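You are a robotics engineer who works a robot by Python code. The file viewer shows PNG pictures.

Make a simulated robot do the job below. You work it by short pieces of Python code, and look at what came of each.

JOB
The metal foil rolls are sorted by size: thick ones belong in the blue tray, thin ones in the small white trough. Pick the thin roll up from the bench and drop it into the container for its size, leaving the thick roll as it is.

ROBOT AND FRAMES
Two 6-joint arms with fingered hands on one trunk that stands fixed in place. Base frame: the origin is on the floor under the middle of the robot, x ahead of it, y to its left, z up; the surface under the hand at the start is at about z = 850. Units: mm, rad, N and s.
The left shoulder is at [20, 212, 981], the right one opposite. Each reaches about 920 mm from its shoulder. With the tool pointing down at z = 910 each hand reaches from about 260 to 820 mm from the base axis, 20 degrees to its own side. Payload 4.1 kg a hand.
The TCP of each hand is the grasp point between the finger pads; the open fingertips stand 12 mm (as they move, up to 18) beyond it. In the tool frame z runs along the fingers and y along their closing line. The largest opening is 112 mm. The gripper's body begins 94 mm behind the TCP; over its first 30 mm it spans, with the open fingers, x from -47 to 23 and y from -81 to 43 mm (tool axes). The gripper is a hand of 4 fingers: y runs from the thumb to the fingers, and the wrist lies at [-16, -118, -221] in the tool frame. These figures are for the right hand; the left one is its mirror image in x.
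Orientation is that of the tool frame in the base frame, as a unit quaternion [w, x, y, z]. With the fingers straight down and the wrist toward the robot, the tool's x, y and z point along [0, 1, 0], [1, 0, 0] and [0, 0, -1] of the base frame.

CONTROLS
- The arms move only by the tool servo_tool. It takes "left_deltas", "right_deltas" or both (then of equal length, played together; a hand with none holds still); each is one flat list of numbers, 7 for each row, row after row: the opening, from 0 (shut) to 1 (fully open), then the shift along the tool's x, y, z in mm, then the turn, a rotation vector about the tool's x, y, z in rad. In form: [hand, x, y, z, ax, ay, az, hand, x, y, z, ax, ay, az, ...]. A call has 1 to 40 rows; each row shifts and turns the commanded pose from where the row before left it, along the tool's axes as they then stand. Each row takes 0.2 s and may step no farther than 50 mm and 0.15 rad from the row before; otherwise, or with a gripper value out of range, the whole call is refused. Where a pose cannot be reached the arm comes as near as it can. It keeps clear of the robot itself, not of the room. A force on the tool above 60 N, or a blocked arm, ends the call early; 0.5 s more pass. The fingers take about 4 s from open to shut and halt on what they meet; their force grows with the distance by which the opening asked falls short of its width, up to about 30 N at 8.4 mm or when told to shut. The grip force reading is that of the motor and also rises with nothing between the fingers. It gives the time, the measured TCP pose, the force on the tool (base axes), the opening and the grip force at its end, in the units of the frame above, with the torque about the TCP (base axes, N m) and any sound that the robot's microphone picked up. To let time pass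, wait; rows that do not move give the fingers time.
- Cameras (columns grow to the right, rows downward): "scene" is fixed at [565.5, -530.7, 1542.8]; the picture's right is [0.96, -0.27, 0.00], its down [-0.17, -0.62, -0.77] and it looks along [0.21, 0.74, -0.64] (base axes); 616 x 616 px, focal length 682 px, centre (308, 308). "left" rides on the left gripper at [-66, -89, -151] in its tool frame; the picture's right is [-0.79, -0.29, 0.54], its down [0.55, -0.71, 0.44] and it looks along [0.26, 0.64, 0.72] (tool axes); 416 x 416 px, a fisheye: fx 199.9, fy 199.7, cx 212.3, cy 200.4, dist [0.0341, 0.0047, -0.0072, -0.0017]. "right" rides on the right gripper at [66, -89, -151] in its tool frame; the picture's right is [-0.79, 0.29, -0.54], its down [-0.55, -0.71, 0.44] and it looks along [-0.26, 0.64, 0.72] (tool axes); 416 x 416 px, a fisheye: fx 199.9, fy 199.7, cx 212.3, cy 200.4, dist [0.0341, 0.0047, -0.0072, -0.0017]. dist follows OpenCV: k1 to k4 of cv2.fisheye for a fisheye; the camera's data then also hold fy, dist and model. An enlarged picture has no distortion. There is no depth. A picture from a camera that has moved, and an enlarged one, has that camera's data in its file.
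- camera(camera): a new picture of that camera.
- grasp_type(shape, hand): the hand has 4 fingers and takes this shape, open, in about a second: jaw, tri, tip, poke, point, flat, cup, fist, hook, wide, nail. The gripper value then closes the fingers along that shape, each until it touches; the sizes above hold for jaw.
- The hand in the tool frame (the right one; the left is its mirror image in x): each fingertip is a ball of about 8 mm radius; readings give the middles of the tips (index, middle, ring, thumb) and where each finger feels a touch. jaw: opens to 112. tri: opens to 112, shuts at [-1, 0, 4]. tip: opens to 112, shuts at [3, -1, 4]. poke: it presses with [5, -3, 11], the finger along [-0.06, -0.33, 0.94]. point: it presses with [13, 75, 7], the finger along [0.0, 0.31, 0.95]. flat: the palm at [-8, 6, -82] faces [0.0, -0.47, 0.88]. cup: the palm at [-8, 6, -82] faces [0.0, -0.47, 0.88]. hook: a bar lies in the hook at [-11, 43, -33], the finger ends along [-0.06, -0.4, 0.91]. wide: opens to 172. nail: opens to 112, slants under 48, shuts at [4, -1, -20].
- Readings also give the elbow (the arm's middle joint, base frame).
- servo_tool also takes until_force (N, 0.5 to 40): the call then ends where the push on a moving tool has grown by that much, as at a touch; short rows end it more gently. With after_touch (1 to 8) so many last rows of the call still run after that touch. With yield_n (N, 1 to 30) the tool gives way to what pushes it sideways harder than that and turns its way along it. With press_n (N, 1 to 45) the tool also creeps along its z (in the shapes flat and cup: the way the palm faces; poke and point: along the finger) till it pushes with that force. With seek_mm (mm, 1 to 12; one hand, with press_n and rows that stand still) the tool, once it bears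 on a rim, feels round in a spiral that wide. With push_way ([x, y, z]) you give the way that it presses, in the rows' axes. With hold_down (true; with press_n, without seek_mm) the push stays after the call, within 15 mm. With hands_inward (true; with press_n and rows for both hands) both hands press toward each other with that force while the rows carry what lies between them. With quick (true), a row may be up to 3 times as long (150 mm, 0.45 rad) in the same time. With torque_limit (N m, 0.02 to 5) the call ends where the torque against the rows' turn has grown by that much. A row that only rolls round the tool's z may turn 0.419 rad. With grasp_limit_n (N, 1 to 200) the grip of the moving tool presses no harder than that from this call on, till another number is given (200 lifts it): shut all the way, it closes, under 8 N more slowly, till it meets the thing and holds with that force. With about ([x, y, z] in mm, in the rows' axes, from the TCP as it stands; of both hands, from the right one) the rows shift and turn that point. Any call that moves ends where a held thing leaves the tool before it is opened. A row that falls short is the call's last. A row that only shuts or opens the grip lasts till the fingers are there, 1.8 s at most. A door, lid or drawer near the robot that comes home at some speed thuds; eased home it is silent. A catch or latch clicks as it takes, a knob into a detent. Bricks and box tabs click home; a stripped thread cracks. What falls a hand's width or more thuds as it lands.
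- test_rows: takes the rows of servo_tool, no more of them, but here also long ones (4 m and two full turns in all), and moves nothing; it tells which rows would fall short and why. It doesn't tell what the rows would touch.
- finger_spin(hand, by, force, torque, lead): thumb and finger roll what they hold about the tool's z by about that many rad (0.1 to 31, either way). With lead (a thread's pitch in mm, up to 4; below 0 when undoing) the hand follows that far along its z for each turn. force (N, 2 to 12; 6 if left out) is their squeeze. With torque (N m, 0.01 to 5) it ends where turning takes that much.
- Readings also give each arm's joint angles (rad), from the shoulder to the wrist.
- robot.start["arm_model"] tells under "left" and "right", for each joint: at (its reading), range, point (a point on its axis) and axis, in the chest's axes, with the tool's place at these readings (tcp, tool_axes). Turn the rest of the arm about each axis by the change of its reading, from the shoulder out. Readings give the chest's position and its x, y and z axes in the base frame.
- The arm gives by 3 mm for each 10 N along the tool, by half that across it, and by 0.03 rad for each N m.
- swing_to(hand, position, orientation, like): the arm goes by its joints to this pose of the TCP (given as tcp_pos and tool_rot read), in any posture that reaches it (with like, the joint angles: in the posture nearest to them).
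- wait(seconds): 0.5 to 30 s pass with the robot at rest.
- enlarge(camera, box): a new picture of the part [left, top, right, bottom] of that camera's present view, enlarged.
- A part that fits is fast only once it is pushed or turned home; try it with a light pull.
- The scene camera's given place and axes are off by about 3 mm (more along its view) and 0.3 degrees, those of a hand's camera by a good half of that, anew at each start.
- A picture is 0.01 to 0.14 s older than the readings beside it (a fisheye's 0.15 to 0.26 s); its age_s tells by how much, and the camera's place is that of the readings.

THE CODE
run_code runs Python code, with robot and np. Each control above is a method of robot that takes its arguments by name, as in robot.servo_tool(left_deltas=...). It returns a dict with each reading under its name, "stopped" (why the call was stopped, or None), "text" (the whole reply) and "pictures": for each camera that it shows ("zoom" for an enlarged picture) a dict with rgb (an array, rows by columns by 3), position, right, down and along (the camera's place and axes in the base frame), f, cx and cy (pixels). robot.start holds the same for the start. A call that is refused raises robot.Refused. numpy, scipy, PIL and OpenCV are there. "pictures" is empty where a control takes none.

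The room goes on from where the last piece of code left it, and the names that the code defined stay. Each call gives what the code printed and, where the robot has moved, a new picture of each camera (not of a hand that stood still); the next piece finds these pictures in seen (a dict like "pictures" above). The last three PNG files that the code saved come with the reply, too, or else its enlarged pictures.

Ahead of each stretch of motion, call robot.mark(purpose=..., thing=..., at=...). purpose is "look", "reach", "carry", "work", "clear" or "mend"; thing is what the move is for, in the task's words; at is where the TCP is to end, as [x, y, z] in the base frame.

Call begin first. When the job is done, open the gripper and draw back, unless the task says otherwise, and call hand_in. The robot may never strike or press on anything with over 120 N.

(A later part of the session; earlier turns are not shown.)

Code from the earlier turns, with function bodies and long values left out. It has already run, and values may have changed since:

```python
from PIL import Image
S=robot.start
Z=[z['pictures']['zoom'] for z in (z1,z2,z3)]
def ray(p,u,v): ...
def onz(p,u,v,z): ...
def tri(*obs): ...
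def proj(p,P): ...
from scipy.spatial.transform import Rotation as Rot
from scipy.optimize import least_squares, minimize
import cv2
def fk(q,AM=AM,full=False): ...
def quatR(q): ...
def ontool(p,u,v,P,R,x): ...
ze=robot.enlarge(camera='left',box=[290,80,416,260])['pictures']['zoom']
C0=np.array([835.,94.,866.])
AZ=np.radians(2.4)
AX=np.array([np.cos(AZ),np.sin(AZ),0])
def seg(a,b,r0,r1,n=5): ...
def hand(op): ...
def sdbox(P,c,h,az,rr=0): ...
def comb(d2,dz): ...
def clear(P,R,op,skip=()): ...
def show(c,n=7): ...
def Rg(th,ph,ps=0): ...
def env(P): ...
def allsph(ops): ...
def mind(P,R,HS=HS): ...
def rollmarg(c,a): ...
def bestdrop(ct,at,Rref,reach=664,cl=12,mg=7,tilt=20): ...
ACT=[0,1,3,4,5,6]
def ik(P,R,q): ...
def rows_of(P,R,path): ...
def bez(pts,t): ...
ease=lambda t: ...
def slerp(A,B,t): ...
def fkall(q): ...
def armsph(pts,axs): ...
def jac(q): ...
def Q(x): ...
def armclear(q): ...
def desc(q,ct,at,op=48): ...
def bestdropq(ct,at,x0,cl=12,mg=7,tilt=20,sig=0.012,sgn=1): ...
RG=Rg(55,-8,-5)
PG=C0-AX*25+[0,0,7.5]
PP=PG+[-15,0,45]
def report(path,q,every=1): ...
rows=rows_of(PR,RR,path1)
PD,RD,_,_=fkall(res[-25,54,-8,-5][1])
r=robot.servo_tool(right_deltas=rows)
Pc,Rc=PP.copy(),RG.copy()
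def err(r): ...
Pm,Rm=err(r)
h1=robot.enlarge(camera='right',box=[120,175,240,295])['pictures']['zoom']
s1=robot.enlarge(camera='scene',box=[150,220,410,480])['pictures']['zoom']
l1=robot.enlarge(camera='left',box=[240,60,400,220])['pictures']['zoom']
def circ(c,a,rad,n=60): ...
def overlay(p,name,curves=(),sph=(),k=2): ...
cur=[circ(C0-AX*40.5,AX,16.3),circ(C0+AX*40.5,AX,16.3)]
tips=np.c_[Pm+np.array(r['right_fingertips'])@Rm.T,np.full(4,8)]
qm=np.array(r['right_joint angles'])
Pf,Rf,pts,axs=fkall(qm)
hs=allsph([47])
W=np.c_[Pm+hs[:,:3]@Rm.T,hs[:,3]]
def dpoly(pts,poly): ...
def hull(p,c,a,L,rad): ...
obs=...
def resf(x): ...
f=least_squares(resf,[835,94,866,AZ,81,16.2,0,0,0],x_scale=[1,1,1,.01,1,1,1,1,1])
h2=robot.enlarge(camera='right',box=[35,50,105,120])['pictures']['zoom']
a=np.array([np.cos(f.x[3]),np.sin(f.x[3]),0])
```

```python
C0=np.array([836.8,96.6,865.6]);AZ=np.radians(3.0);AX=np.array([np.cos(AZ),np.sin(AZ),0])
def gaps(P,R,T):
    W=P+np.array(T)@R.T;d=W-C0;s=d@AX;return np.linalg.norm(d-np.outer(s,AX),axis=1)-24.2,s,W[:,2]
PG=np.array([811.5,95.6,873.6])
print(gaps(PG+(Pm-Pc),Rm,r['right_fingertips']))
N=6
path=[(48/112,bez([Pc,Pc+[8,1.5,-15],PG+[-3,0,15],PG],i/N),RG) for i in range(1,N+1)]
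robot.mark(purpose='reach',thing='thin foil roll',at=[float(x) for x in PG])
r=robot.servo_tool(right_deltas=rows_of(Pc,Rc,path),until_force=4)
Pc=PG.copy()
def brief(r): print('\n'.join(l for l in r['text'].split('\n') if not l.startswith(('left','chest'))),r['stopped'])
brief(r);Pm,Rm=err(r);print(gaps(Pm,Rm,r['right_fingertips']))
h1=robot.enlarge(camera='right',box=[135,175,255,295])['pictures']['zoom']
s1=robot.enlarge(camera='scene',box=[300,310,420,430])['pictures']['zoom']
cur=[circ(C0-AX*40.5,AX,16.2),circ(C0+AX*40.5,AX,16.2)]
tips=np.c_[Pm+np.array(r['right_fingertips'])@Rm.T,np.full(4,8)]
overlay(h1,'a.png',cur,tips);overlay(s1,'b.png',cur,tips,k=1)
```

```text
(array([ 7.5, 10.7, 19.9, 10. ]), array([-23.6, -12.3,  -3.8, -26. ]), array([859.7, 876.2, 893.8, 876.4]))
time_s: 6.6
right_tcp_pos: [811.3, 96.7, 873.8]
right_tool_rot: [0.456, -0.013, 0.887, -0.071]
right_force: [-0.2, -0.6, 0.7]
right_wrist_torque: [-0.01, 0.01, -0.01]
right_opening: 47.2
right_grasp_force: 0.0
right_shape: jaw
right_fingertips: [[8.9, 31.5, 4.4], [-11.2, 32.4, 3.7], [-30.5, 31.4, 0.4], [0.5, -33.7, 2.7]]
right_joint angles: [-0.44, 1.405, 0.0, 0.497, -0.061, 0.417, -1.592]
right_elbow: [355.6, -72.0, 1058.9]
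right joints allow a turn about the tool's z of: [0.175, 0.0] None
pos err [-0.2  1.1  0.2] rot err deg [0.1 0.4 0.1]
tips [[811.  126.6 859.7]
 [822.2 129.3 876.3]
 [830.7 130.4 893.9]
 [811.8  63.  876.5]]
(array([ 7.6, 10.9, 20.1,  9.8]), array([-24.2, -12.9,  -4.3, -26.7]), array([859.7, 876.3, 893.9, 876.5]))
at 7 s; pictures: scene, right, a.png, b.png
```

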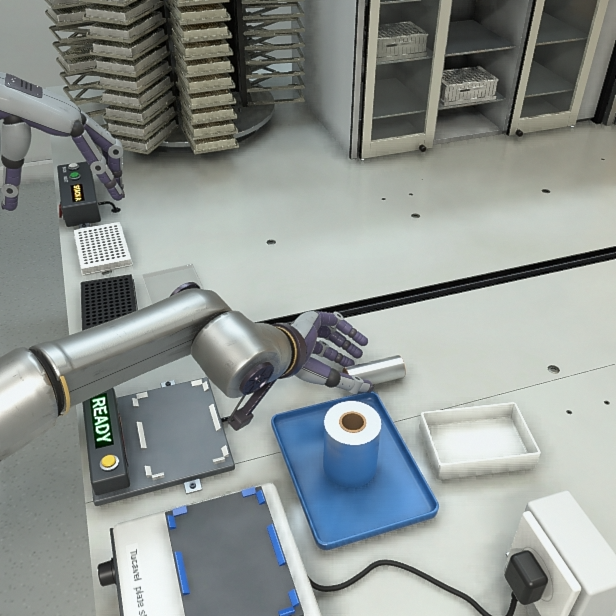

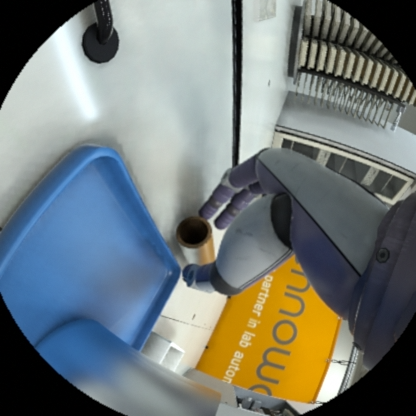

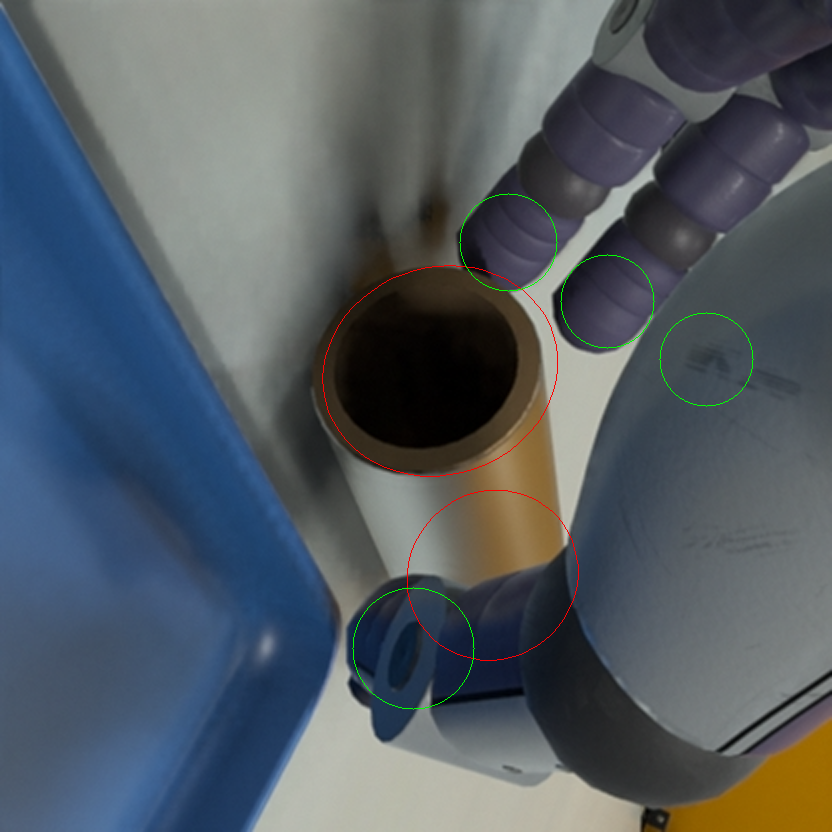

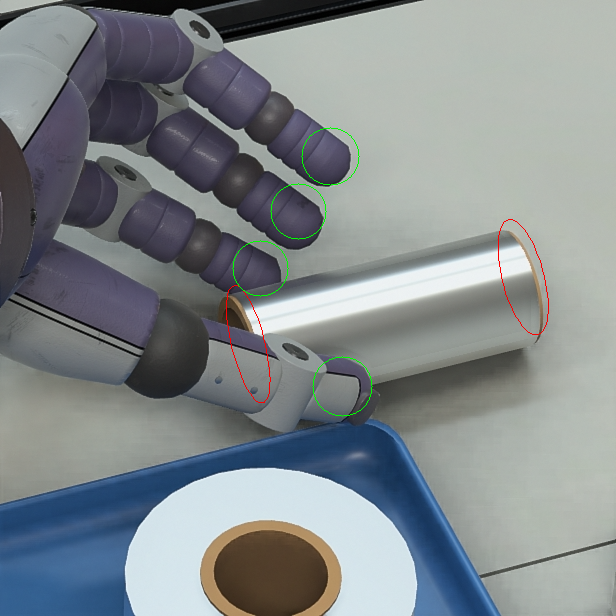

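```python
P2=Pc+[0,-0.3,-1.5]
path=[(38/112,Pc+(P2-Pc)*.5,RG),(30/112,P2,RG),(0,P2,RG)]
r=robot.servo_tool(right_deltas=rows_of(Pc,Rc,path),grasp_limit_n=12)
Pc=P2.copy()
brief(r);Pm,Rm=err(r);print(gaps(Pm,Rm,r['right_fingertips']))
h1=robot.enlarge(camera='right',box=[135,175,255,295])['pictures']['zoom']
s1=robot.enlarge(camera='scene',box=[300,310,420,430])['pictures']['zoom']
tips=np.c_[Pm+np.array(r['right_fingertips'])@Rm.T,np.full(4,8)]
overlay(h1,'a.png',cur,tips);overlay(s1,'b.png',cur,tips,k=1)
```

```text
time_s: 8.7
right_tcp_pos: [810.9, 96.3, 873.7]
right_tool_rot: [0.458, -0.013, 0.886, -0.071]
right_force: [-0.4, -0.7, 2.0]
right_wrist_torque: [0.0, -0.04, -0.02]
right_opening: 25.5
right_grasp_force: 8.8
right_shape: jaw
right_fingertips: [[7.1, 21.5, 5.1], [-10.9, 18.3, 4.0], [-29.8, 15.4, -0.1], [-0.1, -21.8, 3.0]]
right_touch: [[6.6, 15.4, 4.1], [-8.5, 13.2, 7.2], -, [1.7, -15.5, 2.8]]
right_joint angles: [-0.44, 1.405, 0.0, 0.503, -0.061, 0.41, -1.595]
right_elbow: [358.7, -72.5, 1057.4]
right joints allow a turn about the tool's z of: [0.175, 0.0] None
pos err [-0.6  1.   1.6] rot err deg [0.1 0.2 0.1]
tips [[811.8 116.4 862.1]
 [821.2 114.9 877.7]
 [828.8 114.2 895.8]
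 [812.5  74.4 875.1]]
(array([-2.9, -1.6, 10.9, -1.3]), array([-23.9, -14.6,  -7.1, -25.4]), array([862.1, 877.7, 895.8, 875.1]))
at 9 s; pictures: scene, right, a.png, b.png
```

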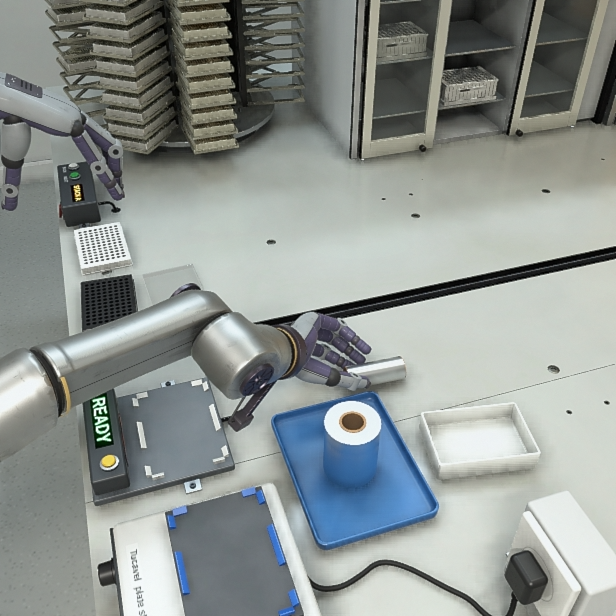

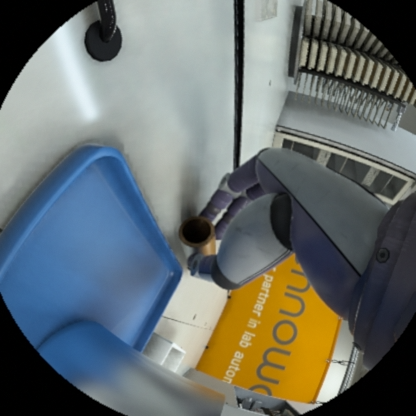

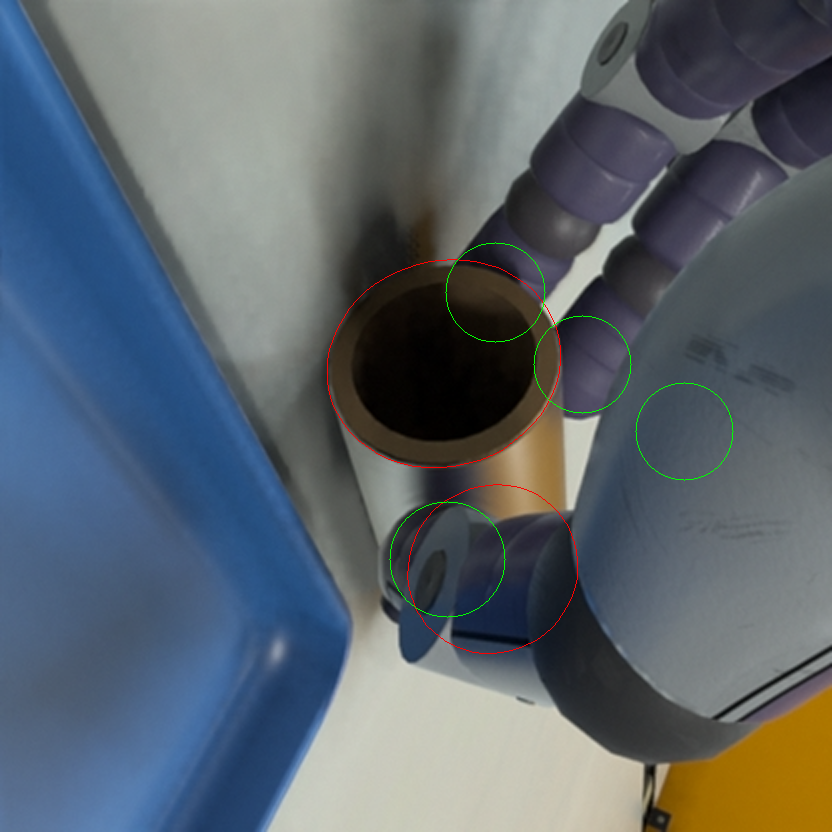

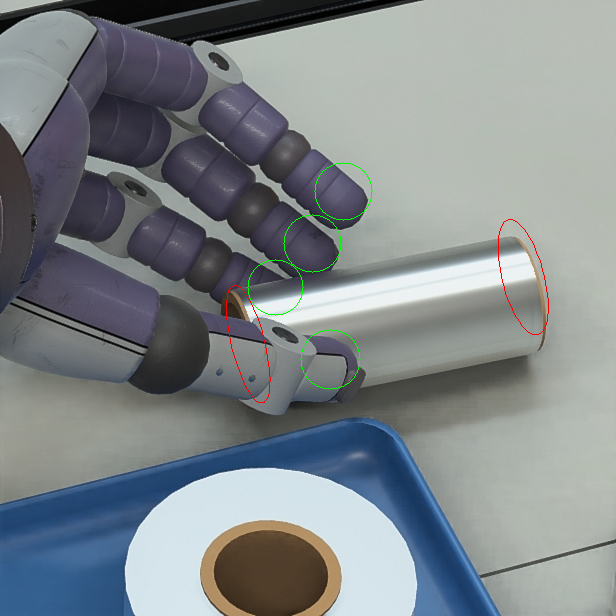

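```python
robot.mark(purpose='carry',thing='thin foil roll to the small white trough',at=[float(x) for x in PD])
path=[(0,Pc+np.array([-z*.2,0,z]),RG) for z in (4,11,21,33,46)]
r=robot.servo_tool(right_deltas=rows_of(Pc,Rc,path))
Pc=path[-1][1].copy()
brief(r);Pm,Rm=err(r)
h1=robot.enlarge(camera='right',box=[150,190,250,290])['pictures']['zoom']
s1=robot.enlarge(camera='scene',box=[305,290,425,410])['pictures']['zoom']
l1=robot.enlarge(camera='left',box=[245,85,305,145])['pictures']['zoom']
tips=np.c_[Pm+np.array(r['right_fingertips'])@Rm.T,np.full(4,8)]
overlay(h1,'a.png',[],tips);overlay(s1,'b.png',[],tips,k=1);overlay(l1,'c.png',[],tips)
```

```text
time_s: 10.2
right_tcp_pos: [802.9, 95.3, 918.8]
right_tool_rot: [0.456, -0.014, 0.887, -0.071]
right_force: [-1.1, -0.4, -0.4]
right_wrist_torque: [0.01, -0.03, -0.01]
right_opening: 26.0
right_grasp_force: 8.4
right_shape: jaw
right_fingertips: [[7.1, 21.5, 5.1], [-10.7, 16.8, 2.8], [-30.0, 14.6, 0.3], [-0.1, -20.5, 2.7]]
right_touch: [[7.0, 16.2, 4.1], [-7.0, 11.4, 6.0], -, [1.4, -14.4, 3.1]]
right_joint angles: [-0.466, 1.304, 0.0, 0.593, -0.106, 0.424, -1.534]
right_elbow: [348.3, -78.0, 1094.7]
right joints allow a turn about the tool's z of: [0.0, 0.0] None
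pos err [0.6 0.  0.7] rot err deg [0.  0.4 0.2]
tips [[803.7 115.4 907.2]
 [812.1 112.6 923.5]
 [821.2 112.4 940.8]
 [804.3  74.7 920.2]]
at 10 s; pictures: scene, right, a.png, b.png, c.png
```

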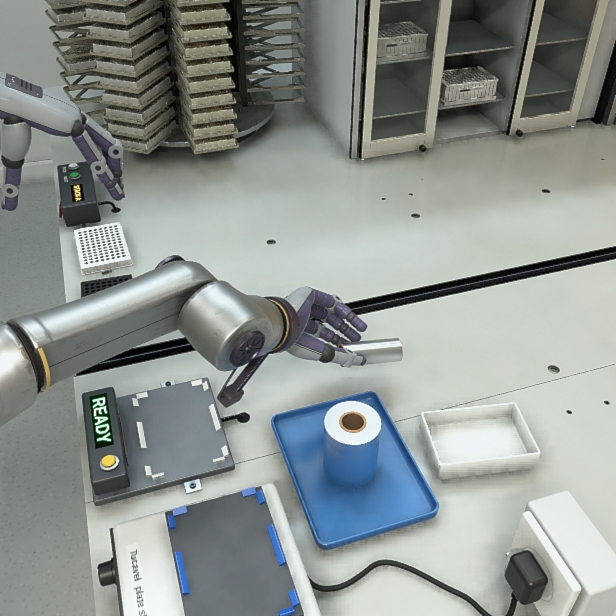

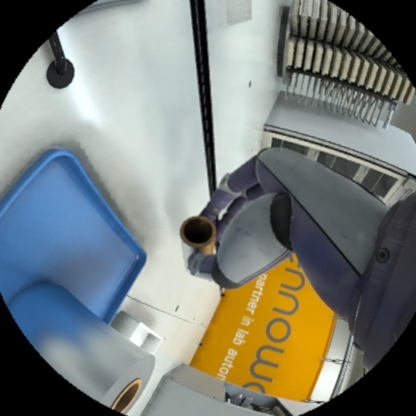

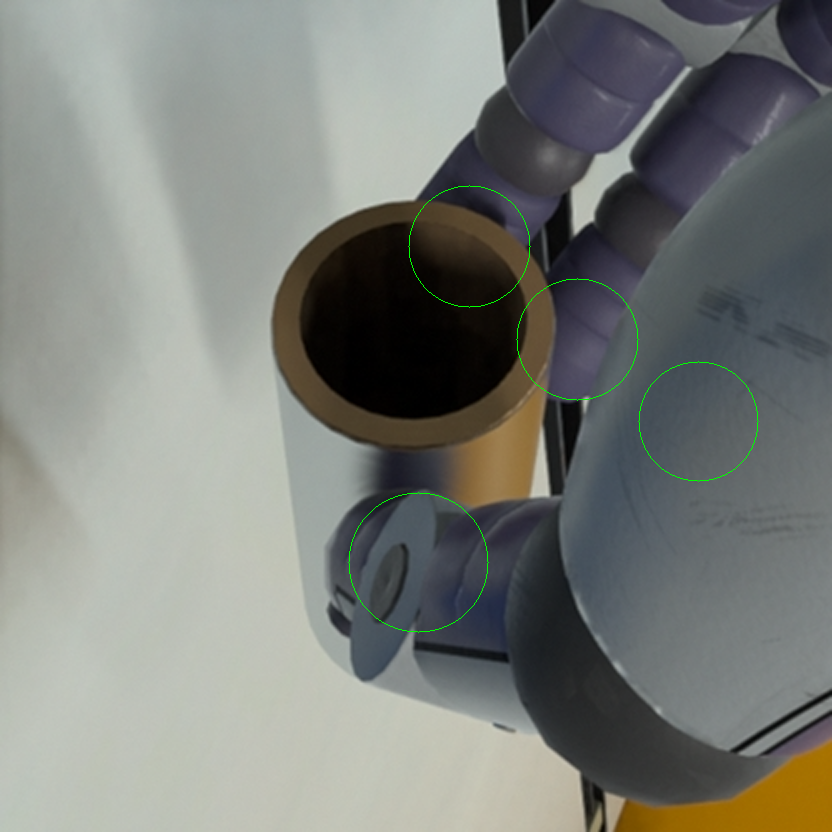

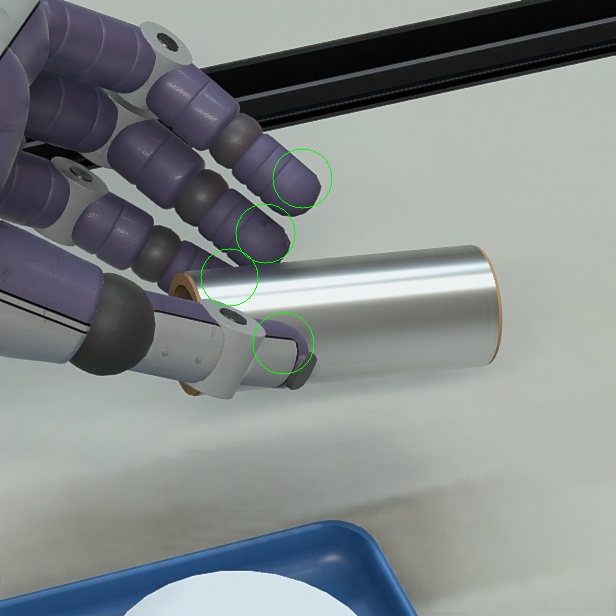

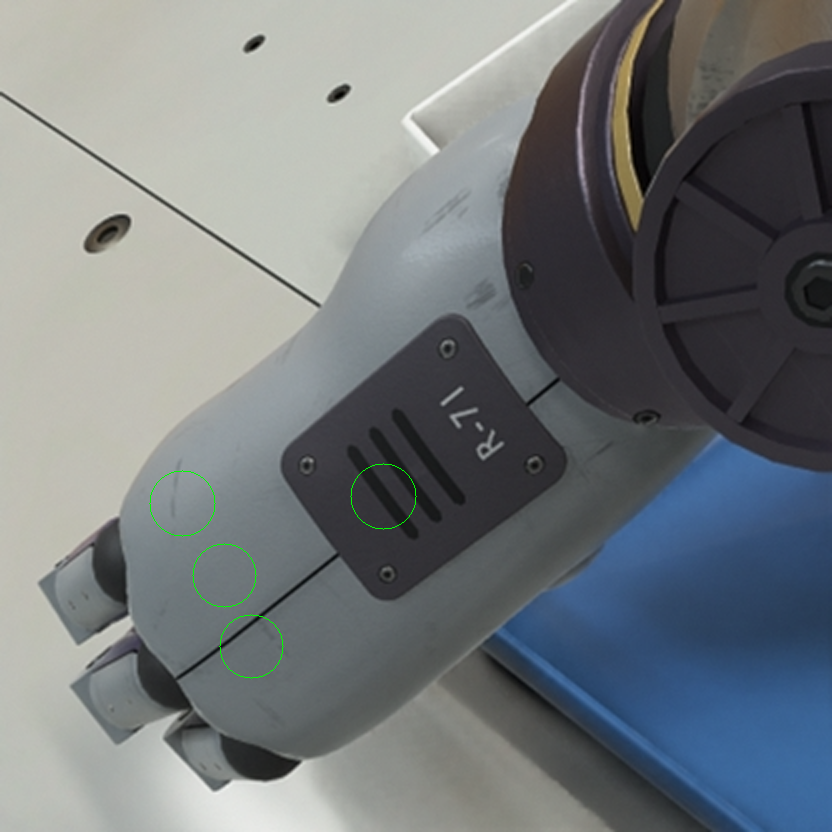

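```python
def fitroll(obs,x0,off=np.array([-1.9,-0.3,-1.2])):
    def resf(x):
        a=np.array([np.cos(x[3])*np.cos(x[4]),np.sin(x[3])*np.cos(x[4]),np.sin(x[4])]);out=[]
        for k,(p,ne,si,dist) in enumerate(obs):
            c=x[:3]+(off+x[5:8] if k else np.array([.3,-.7,-.4]));sc=dist/p['f']
            if len(ne): out+=list(dpoly(ne,proj(p,circ(c-a*40.5,a,15.9,90)))*sc/.4)
            out+=list(dpoly(si,hull(p,c,a,81,16.1))*sc/.4)
        return np.r_[out,x[5:8]/1.]
    f=least_squares(resf,list(x0)+[0,0,0],x_scale=[1,1,1,.01,.01,1,1,1]);x=f.x
    print(x[:3],np.degrees(x[3:5]),x[5:],np.abs(f.fun).max())
    return x[:3],np.array([np.cos(x[3])*np.cos(x[4]),np.sin(x[3])*np.cos(x[4]),np.sin(x[4])])
obs=[(h1,np.array([(273,320),(554,325),(415,201),(415,447),(312,236),(512,410),(318,412),(512,236)])/2,np.array([(282,430),(302,595),(325,655),(541,430),(532,490)])/2,200),
     (s1,np.array([(183,271),(169,288),(193,395)]),np.array([(300,260),(450,246),(350,379),(470,367),(502,315),(495,270),(497,352)]),900)]
c,a=fitroll(obs,[828,94,906,0,-.15])
ct=Rm.T@(c-Pm);at=Rm.T@a;print(ct,np.round(at*100))
# refine hand model: thumb, camera, flange
def hand(op):
    s=op/112;L=lambda a,b:np.array(a,float)*(1-s)+np.array(b,float)*s
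    H={}
    H['idx']=seg(L([7,8,4],[12,63,4]),L([10,30,-35],[12,49,-38]),8.3,10)+seg(L([10,30,-35],[12,49,-38]),[12,32,-86],10,10)
    H['mid']=seg(L([-11,8,4],[-11,64,4]),L([-11,42,-35],[-11,70,-46]),8.3,10)+seg(L([-11,42,-35],[-11,70,-46]),[-11,35,-88],10,10)
    H['ring']=seg(L([-29,8,0],[-34,64,0]),L([-32,36,-38],[-34,59,-48]),8.3,10)+seg(L([-32,36,-38],[-34,59,-48]),[-34,30,-89],10,10)
    H['th']=seg(L([0,-9,3],[0,-64,2]),L([1,-20,-16],[1,-59,-18]),9,12.5,3)+seg(L([1,-20,-16],[1,-59,-18]),L([4,-24,-51],[3,-48,-53]),12,13,4)+seg(L([5,-25,-66],[4,-44,-66]),[6,-31,-103],16,17)
    H['palm']=sum([seg([x,25,-97],[x,-45,-140],14,22) for x in (5,-13,-32)],[])
    H['wrist']=seg([-16,-70,-158],[-16,-118,-221],38,42)
    H['cam']=seg([67,-92,-154],[71,-102,-165],16,18,2)+seg([60,-98,-165],[10,-85,-170],13,13,4)
    return {k:np.array(v) for k,v in H.items()}
def armsph(pts,axs):
    fe=pts[4]+axs[4]*((pts[5]-pts[4])@axs[4]);u=(pts[5]-fe)/62.6
    rim=np.c_[circ(pts[5]+u*33,u/np.linalg.norm(u),33,17),np.full(17,8)]
    return np.vstack([seg(pts[3],pts[4],50,45,3)+seg(pts[4],fe,42,38,6)+seg(fe-u*5,pts[5],40,41,4),rim]),fe
HS=allsph([27,46])
s2=robot.enlarge(camera='scene',box=[150,220,410,480])['pictures']['zoom']
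qm=np.array(r['right_joint angles']);Pf,Rf,pts,axs=fkall(qm)
hs=allsph([26]);W=np.c_[Pm+hs[:,:3]@Rm.T,hs[:,3]]
overlay(s2,'b.png',[circ(c-a*40.5,a,16),circ(c+a*40.5,a,16)],np.vstack([W[30:42],W[-6:],armsph(pts,axs)[0][-17:]]))
for cl,mg in ((12,8),(15,9)):
    qd,v=bestdropq(ct,at,[-0.2,1.3,0.5,0.5,0.3,-1.6],sig=0.016,tilt=15,cl=cl,mg=mg);print('drop',round(v,2));desc(qd,ct,at,44)
```

```text
[826.6  93.7 908.1] [-1.9 -5.4] [ 0.5 -0.6  0.4] 1.732596607510644
[-5.   0.8 25.6] [-50.   2.  86.]
drop -0.0
  q [-0.17, 1.46, 0.14, 0.58, 0.38, -1.6] sig 0.016 P [888.  -55.1 915.6] c [910.8 -57.9 903.1] az/el [-19.  -13.2] y [41. 76. 51.]
    marg (array([ 8. , 26. ,  8. , 23.3]), np.float64(878.0329690432563)) wr [ 673.7 -154.1 1002.4] fe [ 665.6 -117.4 1052.4] th-trough 12, th-thick 12, palm-thick 20, cam-thick 20, cam-shaker 20 | arm {'shaker': 20}
drop -0.0
  q [-0.16, 1.45, 0.13, 0.68, 0.4, -1.73] sig 0.020 P [888.3 -55.6 921.6] c [911.6 -58.  910.1] az/el [-17.4 -10.8] y [37. 78. 51.]
    marg (array([ 9. , 25.4,  9. , 24.2]), np.float64(886.4627449316085)) wr [ 673.8 -159.5 1002.1] fe [ 666.6 -127.7 1055.6] th-thick 15, th-trough 17, cam-shaker 21, palm-thick 23, cam-thick 23 | arm {'shaker': 20}
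at 10 s; pictures: b.png
```

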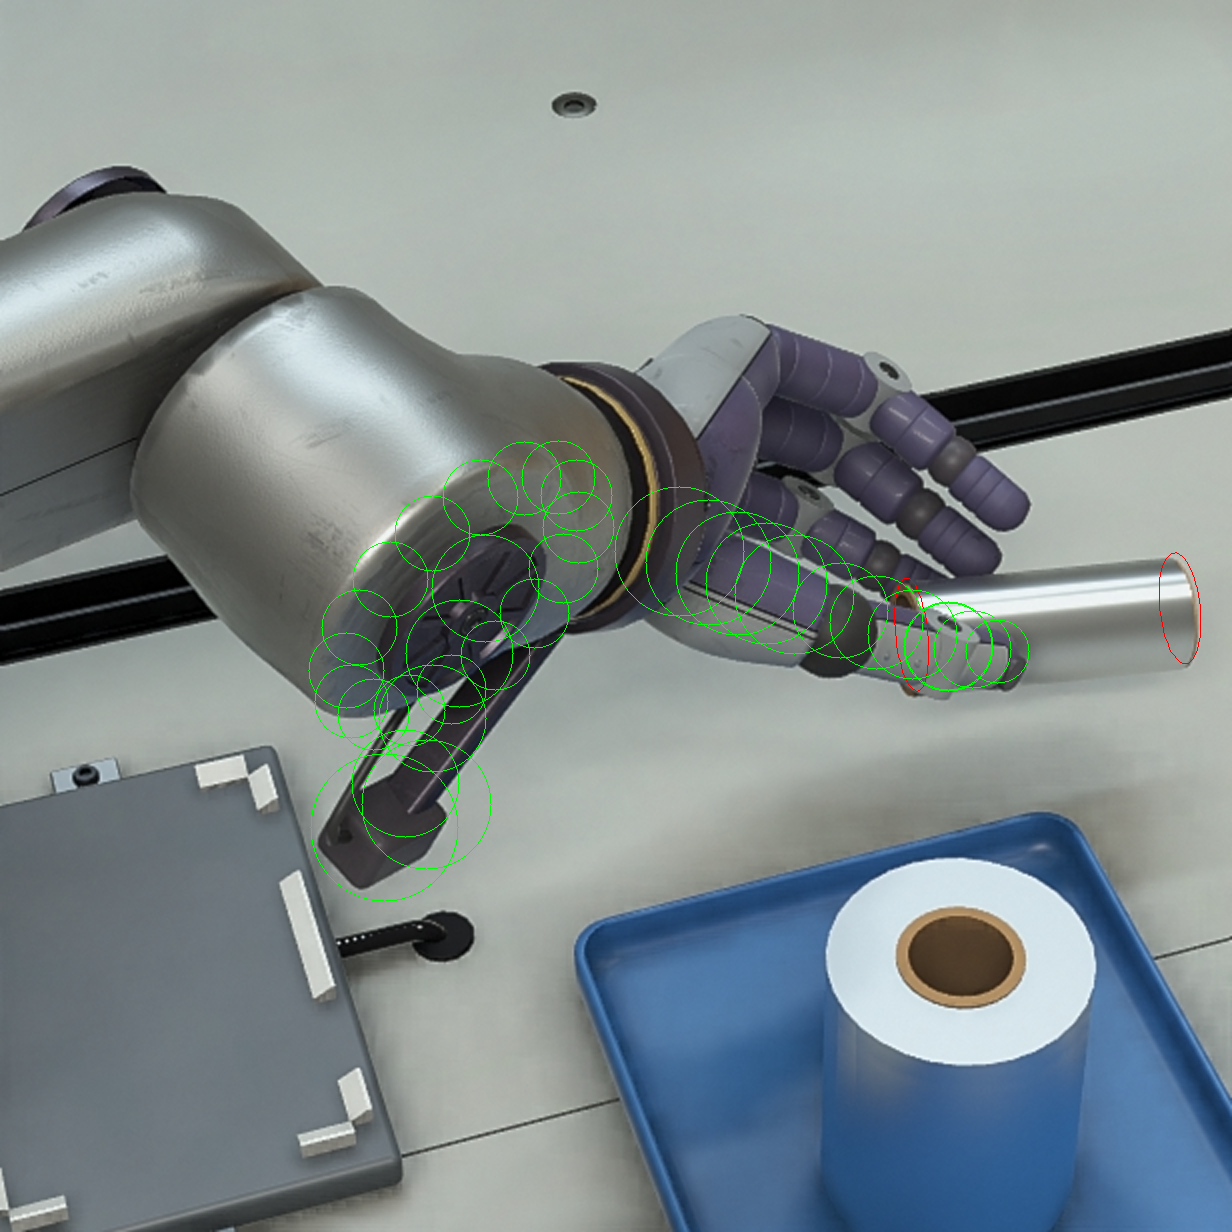

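```python
OFF=np.array([1.9,.3,1.2])
cs=np.array([onz(Z[1],u,v,878.5-1.2)+OFF for u,v in [(85,184),(443,146),(538,339),(156,383)]]);print(cs,cs.mean(0))
TC=np.array([*(cs.mean(0)[:2]*.7+.3*np.array([920.7,-51.3])),879]);print(TC)
qd,v=bestdropq(ct,at,[-0.2,1.3,0.5,0.5,0.3,-1.6],sig=0.02,tilt=15,cl=12,mg=8);print('drop',round(v,2));desc(qd,ct,at,44)
PD,RD,_,_=fkall(qd);RD=Rot.from_matrix(RD).as_matrix()
PH=PD+[-6,0,30]
N=16
path=[]
for i in range(1,N+1):
    s=ease(i/N)
    path.append((0,bez([Pc,Pc+[-10,-10,105],PH+[-25,5,80],PH],s),slerp(Rc,RD,ease(s))))
q=report(path,qm)
RS=np.array(seg(ct-at*36,ct+at*36,18,18,5))
print('roll clearance',[round(mind(p,R_,RS).min()) for _,p,R_ in path])
rows=rows_of(Pc,Rc,path);A=np.array(rows).reshape(-1,7)
print(np.linalg.norm(A[:,1:4],axis=1),np.linalg.norm(A[:,4:],axis=1).max())
fin=[(0,PH+(PD-PH)*t,RD) for t in (.33,.66,1)]
report(fin,q)
print(robot.test_rows(right_deltas=rows_of(Pc,Rc,path+fin))['text'])
```

```text
[[ 866.    -2.7  878.5]
 [ 989.8  -19.3  878.5]
 [ 978.6 -100.8  878.5]
 [ 855.4  -84.4  878.5]] [922.5 -51.8 878.5]
[921.9 -51.7 879. ]
drop -0.0
  q [-0.17, 1.45, 0.15, 0.6, 0.37, -1.66] sig 0.020 P [888.9 -55.1 917.3] c [911.9 -58.1 905.4] az/el [-18.8 -11.5] y [39. 77. 50.]
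    marg (array([ 8. , 26.1,  8. , 23.4]), np.float64(881.3372329470634)) wr [ 673.5 -153.2 1002.4] fe [ 665.6 -117.4 1053.2] th-thick 12, th-trough 14, palm-thick 20, cam-thick 20, cam-shaker 21 | arm {'shaker': 20}
0 [802.   94.9 921.6] [-0.47, 1.29, 0.61, -0.12, 0.41, -1.52] err 0.0 sig 0.110 th-tray 51, idx-table 51, idx-tray 62 arm 116
1 [801.4  93.3 931.1] [-0.47, 1.28, 0.61, -0.12, 0.43, -1.52] err 0.0 sig 0.110 th-tray 60, idx-table 60, th-thick 63 arm 124
2 [801.4  89.5 944.6] [-0.47, 1.26, 0.61, -0.12, 0.44, -1.51] err 0.0 sig 0.112 th-thick 62, th-tray 73, idx-table 74 arm 133
3 [802.7  82.4 960. ] [-0.47, 1.23, 0.61, -0.1, 0.45, -1.51] err 0.0 sig 0.115 th-thick 61, idx-tray 86, th-tray 88 arm 141
4 [806.1  71.3 975.1] [-0.45, 1.21, 0.62, -0.06, 0.44, -1.5] err 0.0 sig 0.122 th-thick 62, cam-shaker 94, idx-tray 97 arm 146
5 [811.8  56.2 988. ] [-0.43, 1.18, 0.63, -0.0, 0.41, -1.5] err 0.0 sig 0.134 th-thick 62, cam-shaker 93, idx-thick 101 arm 148
6 [819.8  38.1 997.3] [-0.4, 1.15, 0.63, 0.08, 0.38, -1.51] err 0.0 sig 0.150 th-thick 62, cam-shaker 89, idx-thick 96 arm 145
7 [ 829.5   18.2 1002.1] [-0.37, 1.14, 0.63, 0.18, 0.34, -1.53] err 0.0 sig 0.159 th-thick 62, cam-shaker 82, idx-thick 93 arm 138
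8 [ 840.1   -1.5 1002. ] [-0.33, 1.15, 0.6, 0.3, 0.32, -1.58] err 0.0 sig 0.141 th-thick 60, cam-shaker 72, cam-thick 90 arm 127
9 [850.6 -19.3 997.4] [-0.29, 1.16, 0.57, 0.43, 0.3, -1.63] err 0.0 sig 0.123 th-thick 58, cam-shaker 61, cam-thick 79 arm 113
10 [860.4 -33.8 989.1] [-0.25, 1.19, 0.52, 0.53, 0.29, -1.67] err 0.0 sig 0.108 cam-shaker 49, th-thick 56, cam-thick 66 arm 97
11 [868.6 -44.2 978.5] [-0.23, 1.22, 0.47, 0.61, 0.29, -1.71] err 0.0 sig 0.097 cam-shaker 39, th-thick 52, cam-thick 54 arm 82
12 [875.  -50.6 967.3] [-0.21, 1.26, 0.42, 0.65, 0.3, -1.72] err 0.0 sig 0.088 cam-shaker 30, cam-thick 43, th-thick 44 arm 69
13 [879.4 -53.8 957.1] [-0.19, 1.29, 0.37, 0.66, 0.31, -1.72] err 0.0 sig 0.080 cam-shaker 24, cam-thick 35, th-thick 38 arm 58
14 [882.  -54.9 949.9] [-0.19, 1.32, 0.34, 0.66, 0.32, -1.72] err 0.0 sig 0.073 cam-shaker 21, cam-thick 30, th-thick 34 arm 51
15 [882.9 -55.1 947.3] [-0.19, 1.33, 0.32, 0.66, 0.32, -1.71] err 0.0 sig 0.070 cam-shaker 21, cam-thick 28, th-thick 32 arm 48
roll clearance [38, 45, 56, 69, 73, 69, 65, 63, 61, 60, 60, 61, 57, 46, 39, 37]
[ 3.5  9.6 14.1 17.  19.  20.6 21.9 22.6 22.4 21.2 19.3 17.  14.5 11.5
  7.7  2.8] 0.1078335711487065
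0 [884.9 -55.1 937.4] [-0.18, 1.36, 0.29, 0.66, 0.33, -1.71] err 0.0 sig 0.061 cam-shaker 19, cam-thick 24, th-thick 25 arm 39
1 [886.8 -55.1 927.5] [-0.18, 1.4, 0.24, 0.65, 0.34, -1.7] err 0.0 sig 0.048 th-thick 19, cam-shaker 19, cam-thick 22 arm 29
2 [888.9 -55.1 917.3] [-0.17, 1.45, 0.15, 0.6, 0.37, -1.66] err 0.0 sig 0.020 th-thick 12, th-trough 18, palm-thick 20 arm 20
every row is in reach
right fingertips at the last pose, as now bent (base frame): [[897.0, -33.0, 921.0], [903.0, -49.0, 931.0], [908.0, -62.0, 944.0], [883.0, -71.0, 906.0]]
at 10 s; pictures: scene
```

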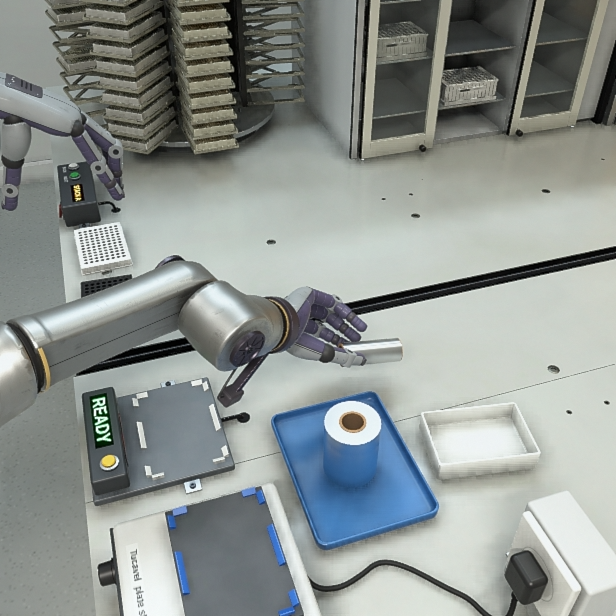

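```python
sock=tri((S['pictures']['scene'],527,503),(ze,212,168));print('socket box corner',sock)
assert sock[0][1]<-200
robot.mark(purpose='carry',thing='thin foil roll to the small white trough',at=[float(x) for x in PD])
r=robot.servo_tool(right_deltas=rows)
Pc,Rc=PH.copy(),RD.copy()
brief(r);Pm,Rm=err(r)
h1=robot.enlarge(camera='right',box=[115,170,265,320])['pictures']['zoom']
s1=robot.enlarge(camera='scene',box=[390,335,550,495])['pictures']['zoom']
l1=robot.enlarge(camera='left',box=[262,50,352,140])['pictures']['zoom']
tips=np.c_[Pm+np.array(r['right_fingertips'])@Rm.T,np.full(4,8)]
def curves():
    c=Pm+Rm@ct;a=Rm@at
    return [circ(c-a*40.5,a,16),circ(c+a*40.5,a,16),np.vstack([cs,cs[:1]]),circ(np.array([755.5,-40,936]),np.array([0,0,1.]),33.5)]
overlay(h1,'a.png',curves(),tips);overlay(s1,'b.png',curves(),tips,k=1);overlay(l1,'c.png',curves(),tips)
```

```text
socket box corner (array([ 873.1, -214.4,  972.9]), array([1.2, 1.2]))
time_s: 13.9
right_tcp_pos: [882.1, -55.0, 948.1]
right_tool_rot: [0.422, 0.304, 0.842, 0.143]
right_force: [0.1, -0.1, -0.2]
right_wrist_torque: [-0.01, 0.01, -0.01]
right_opening: 26.0
right_grasp_force: 8.7
right_shape: jaw
right_fingertips: [[7.1, 21.5, 5.1], [-10.3, 16.3, 3.7], [-30.0, 14.6, 0.3], [-0.1, -20.5, 2.7]]
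right_touch: [[7.1, 16.6, 4.1], [-6.7, 12.2, 5.5], -, [1.0, -15.1, 2.7]]
right_joint angles: [-0.187, 1.323, 0.0, 0.337, 0.672, 0.316, -1.73]
right_elbow: [381.4, -165.7, 1056.8]
right joints allow a turn about the tool's z of: [0.175, 0.0] None
pos err [-0.8  0.1  0.8] rot err deg [-0.  -0.1  0.1]
tips [[891.3 -33.9 951.3]
 [896.2 -49.  960.4]
 [901.8 -62.7 973.9]
 [876.3 -71.  936.3]]
at 14 s; pictures: scene, right, a.png, b.png, c.png
```

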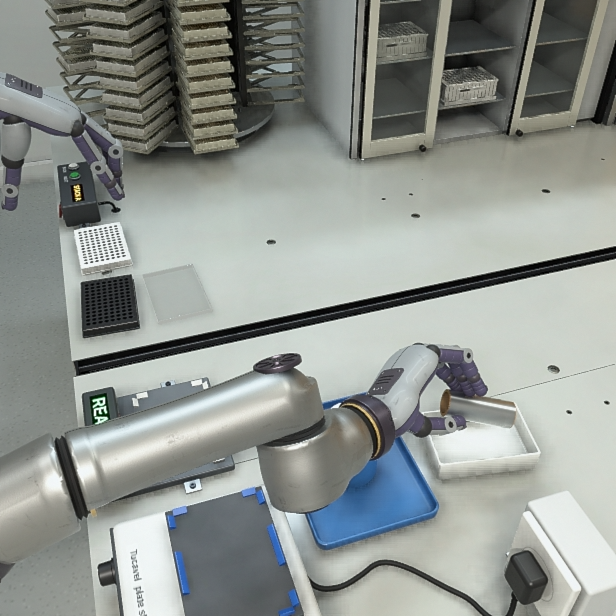

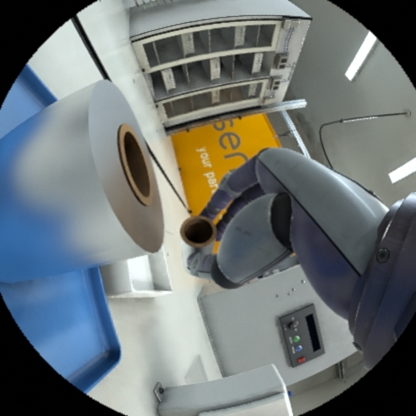

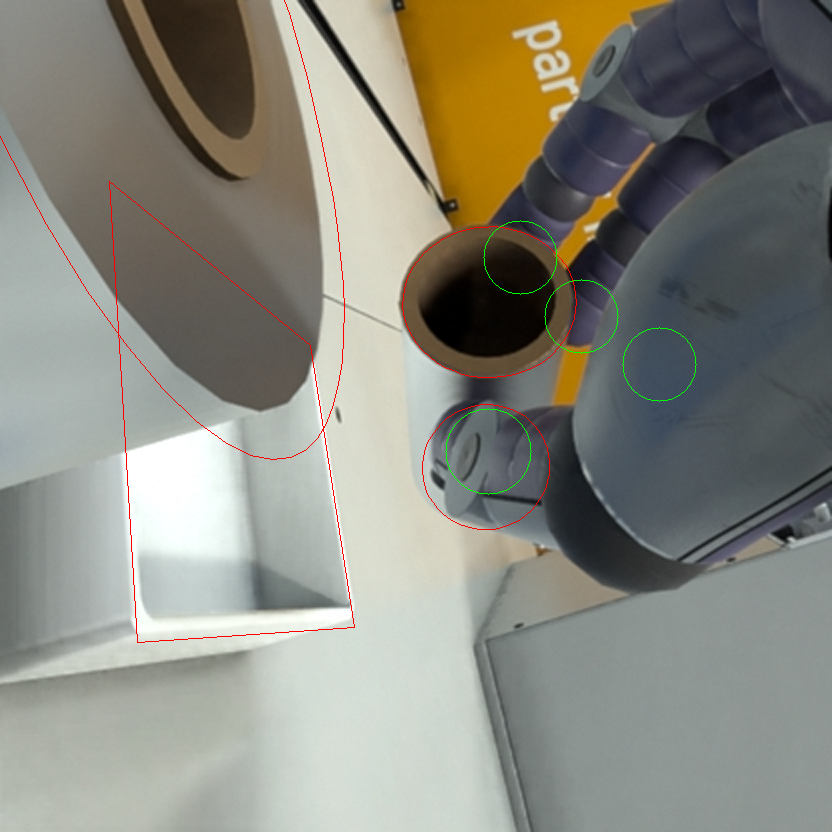

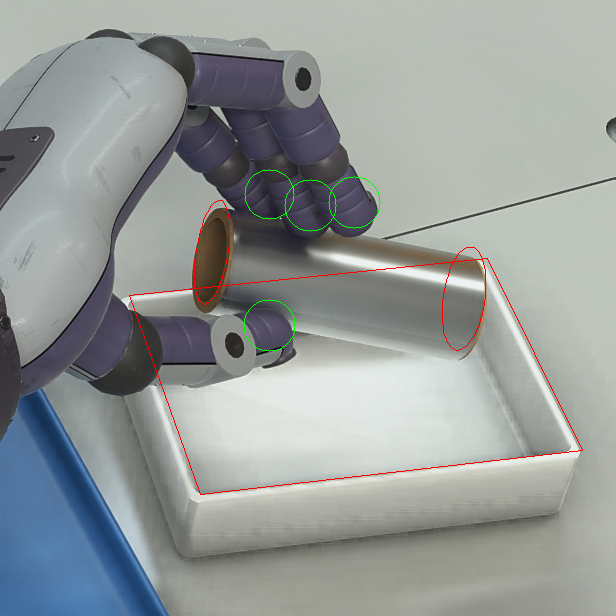

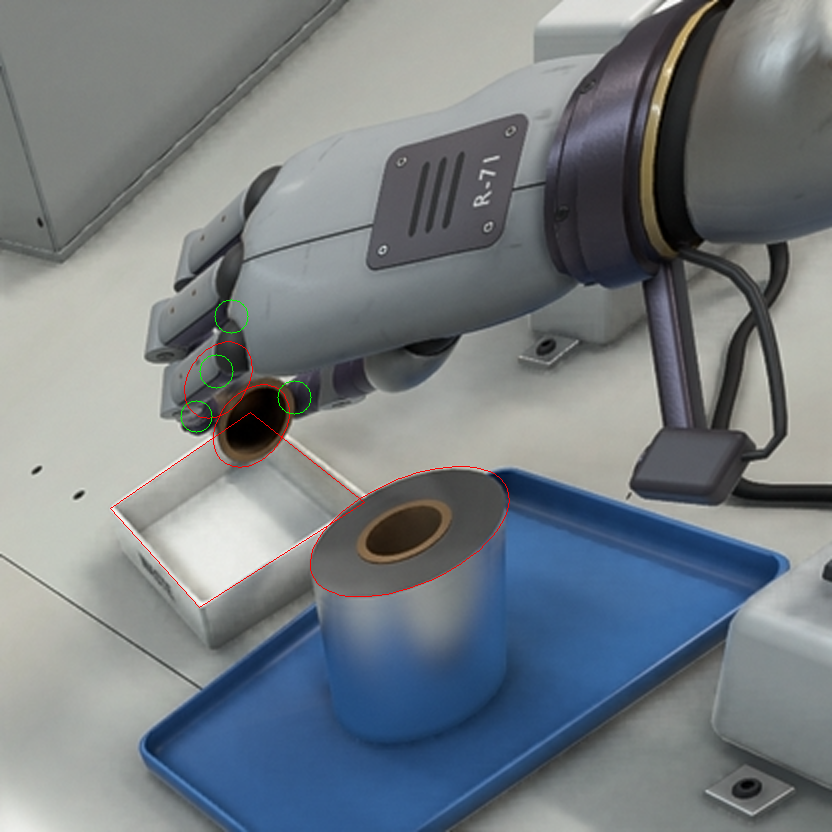

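```python
obs=[(h1,np.array([(401,302),(576,305),(488,226),(488,377),(426,248),(550,354),(428,356),(550,248)])/2,np.array([(405,400),(412,470),(428,507),(560,390)])/2,200),
     (s1,np.array([(221,208),(234,235),(208,313),(192,282),(202,230),(226,285)]),np.array([(400,240),(465,254),(350,341),(445,359),(486,290),(479,330)]),880)]
c0=Pm+Rm@ct;a0=Rm@at
c,a=fitroll(obs,[*c0,np.arctan2(a0[1],a0[0]),np.arcsin(a0[2])],off=np.array([-1.2,-.6,-1.5]))
print(c0,np.degrees([np.arctan2(a0[1],a0[0]),np.arcsin(a0[2])]))
ct=Rm.T@(c-Pm);at=Rm.T@a
qm=np.array(r['right_joint angles'])
qd,v=bestdropq(ct,at,qd[ACT],sig=0.02,tilt=15,cl=9.5,mg=8);print('drop',round(v,2));desc(qd,ct,at,46)
PD,RD,_,_=fkall(qd);RD=Rot.from_matrix(RD).as_matrix()
print(np.degrees(Rot.from_matrix(RD@Rc.T).as_rotvec()))
N=6
path=[(0,Pc+(PD-Pc)*i/N,slerp(Rc,RD,i/N)) for i in range(1,N+1)]
report(path,qm)
print(robot.test_rows(right_deltas=rows_of(Pc,Rc,path))['text'])
```

```text
[904.6 -56.4 935.4] [-17.5 -13.1] [ 1.5 -2.3 -0.2] 2.292491654807685
[905.2 -57.9 936.2] [-18.7 -11.4]
drop -0.0
  q [-0.19, 1.46, 0.16, 0.52, 0.34, -1.58] sig 0.020 P [889.8 -55.8 913.3] c [912.1 -58.  900.3] az/el [-19.1 -13.5] y [42. 77. 48.]
    marg (array([ 8. , 25.9,  8. , 23.2]), np.float64(875.011954957949)) wr [ 673.3 -147.8 1002.4] fe [ 664.7 -107.9 1049.9] th-trough 9, th-thick 10, palm-thick 17, cam-thick 18, cam-shaker 22 | arm {'shaker': 20}
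[-0.9  0.7 -1.3]
0 [884.  -55.2 941.6] [-0.19, 1.34, 0.31, 0.64, 0.32, -1.7] err 0.0 sig 0.066 cam-shaker 19, cam-thick 26, th-thick 29 arm 44
1 [885.2 -55.4 935.9] [-0.19, 1.36, 0.29, 0.63, 0.32, -1.69] err 0.0 sig 0.062 cam-shaker 19, cam-thick 23, th-thick 25 arm 39
2 [886.3 -55.5 930.3] [-0.19, 1.38, 0.27, 0.61, 0.32, -1.67] err 0.0 sig 0.056 cam-shaker 19, th-thick 21, cam-thick 21 arm 34
3 [887.5 -55.6 924.6] [-0.18, 1.4, 0.24, 0.59, 0.32, -1.65] err 0.0 sig 0.049 th-thick 17, cam-shaker 20, cam-thick 20 arm 29
4 [888.6 -55.7 918.9] [-0.18, 1.42, 0.21, 0.56, 0.33, -1.62] err 0.0 sig 0.039 th-thick 13, cam-thick 19, th-trough 20 arm 24
5 [889.8 -55.8 913.3] [-0.19, 1.46, 0.16, 0.52, 0.34, -1.58] err 0.0 sig 0.020 th-thick 10, th-trough 15, palm-thick 17 arm 20
every row is in reach
right fingertips at the last pose, as now bent (base frame): [[898.0, -34.0, 917.0], [905.0, -50.0, 927.0], [910.0, -63.0, 940.0], [883.0, -72.0, 902.0]]
at 14 s; pictures: scene
```

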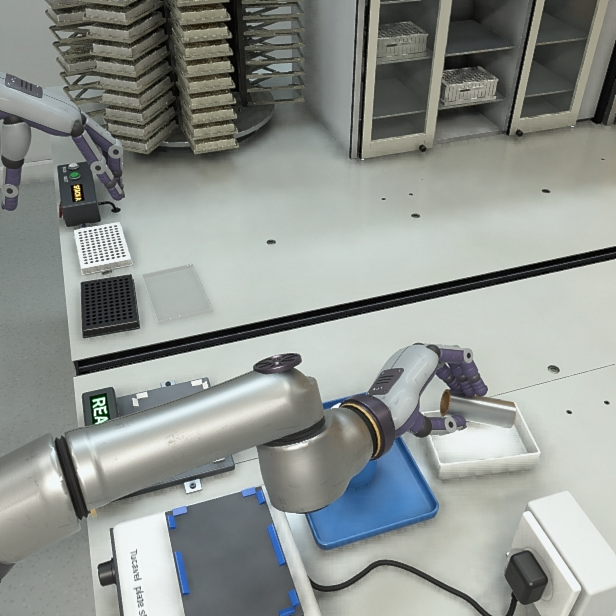

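```python
robot.mark(purpose='carry',thing='thin foil roll into the small white trough',at=[float(x) for x in PD])
r=robot.servo_tool(right_deltas=rows_of(Pc,Rc,path),until_force=3)
Pc,Rc=PD.copy(),RD.copy()
brief(r);Pm,Rm=err(r)
h1=robot.enlarge(camera='right',box=[135,180,255,300])['pictures']['zoom']
s1=robot.enlarge(camera='scene',box=[390,335,550,495])['pictures']['zoom']
l1=robot.enlarge(camera='left',box=[262,50,352,140])['pictures']['zoom']
tips=np.c_[Pm+np.array(r['right_fingertips'])@Rm.T,np.full(4,8)]
print(rollmarg(Pm+Rm@ct,Rm@at))
overlay(h1,'a.png',curves()[:3],tips);overlay(s1,'b.png',curves(),tips,k=1);overlay(l1,'c.png',curves(),tips)
```

```text
time_s: 15.7
right_tcp_pos: [889.8, -56.0, 914.6]
right_tool_rot: [0.423, 0.311, 0.841, 0.129]
right_force: [0.5, -0.3, -0.5]
right_wrist_torque: [0.01, -0.01, 0.0]
right_opening: 25.4
right_grasp_force: 8.0
right_shape: jaw
right_fingertips: [[7.1, 21.5, 5.1], [-10.3, 16.3, 3.7], [-30.0, 14.6, 0.3], [-1.3, -20.7, 2.6]]
right_touch: [[7.5, 15.8, 4.0], [-7.8, 12.3, 7.2], -, [0.6, -15.5, 3.4]]
right_joint angles: [-0.183, 1.429, 0.0, 0.216, 0.571, 0.316, -1.639]
right_elbow: [386.9, -150.7, 1019.6]
right joints allow a turn about the tool's z of: [0.175, 0.0] None
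pos err [ 0.  -0.2  1.3] rot err deg [-0.2 -0.3  0. ]
tips [[899.6 -35.1 917.3]
 [904.1 -50.1 926.7]
 [909.5 -63.7 940.4]
 [883.9 -72.9 903.9]]
(array([ 8.1, 25.8,  7.8, 23.3]), np.float64(876.6526456246629))
at 16 s; pictures: scene, right, a.png, b.png, c.png
```

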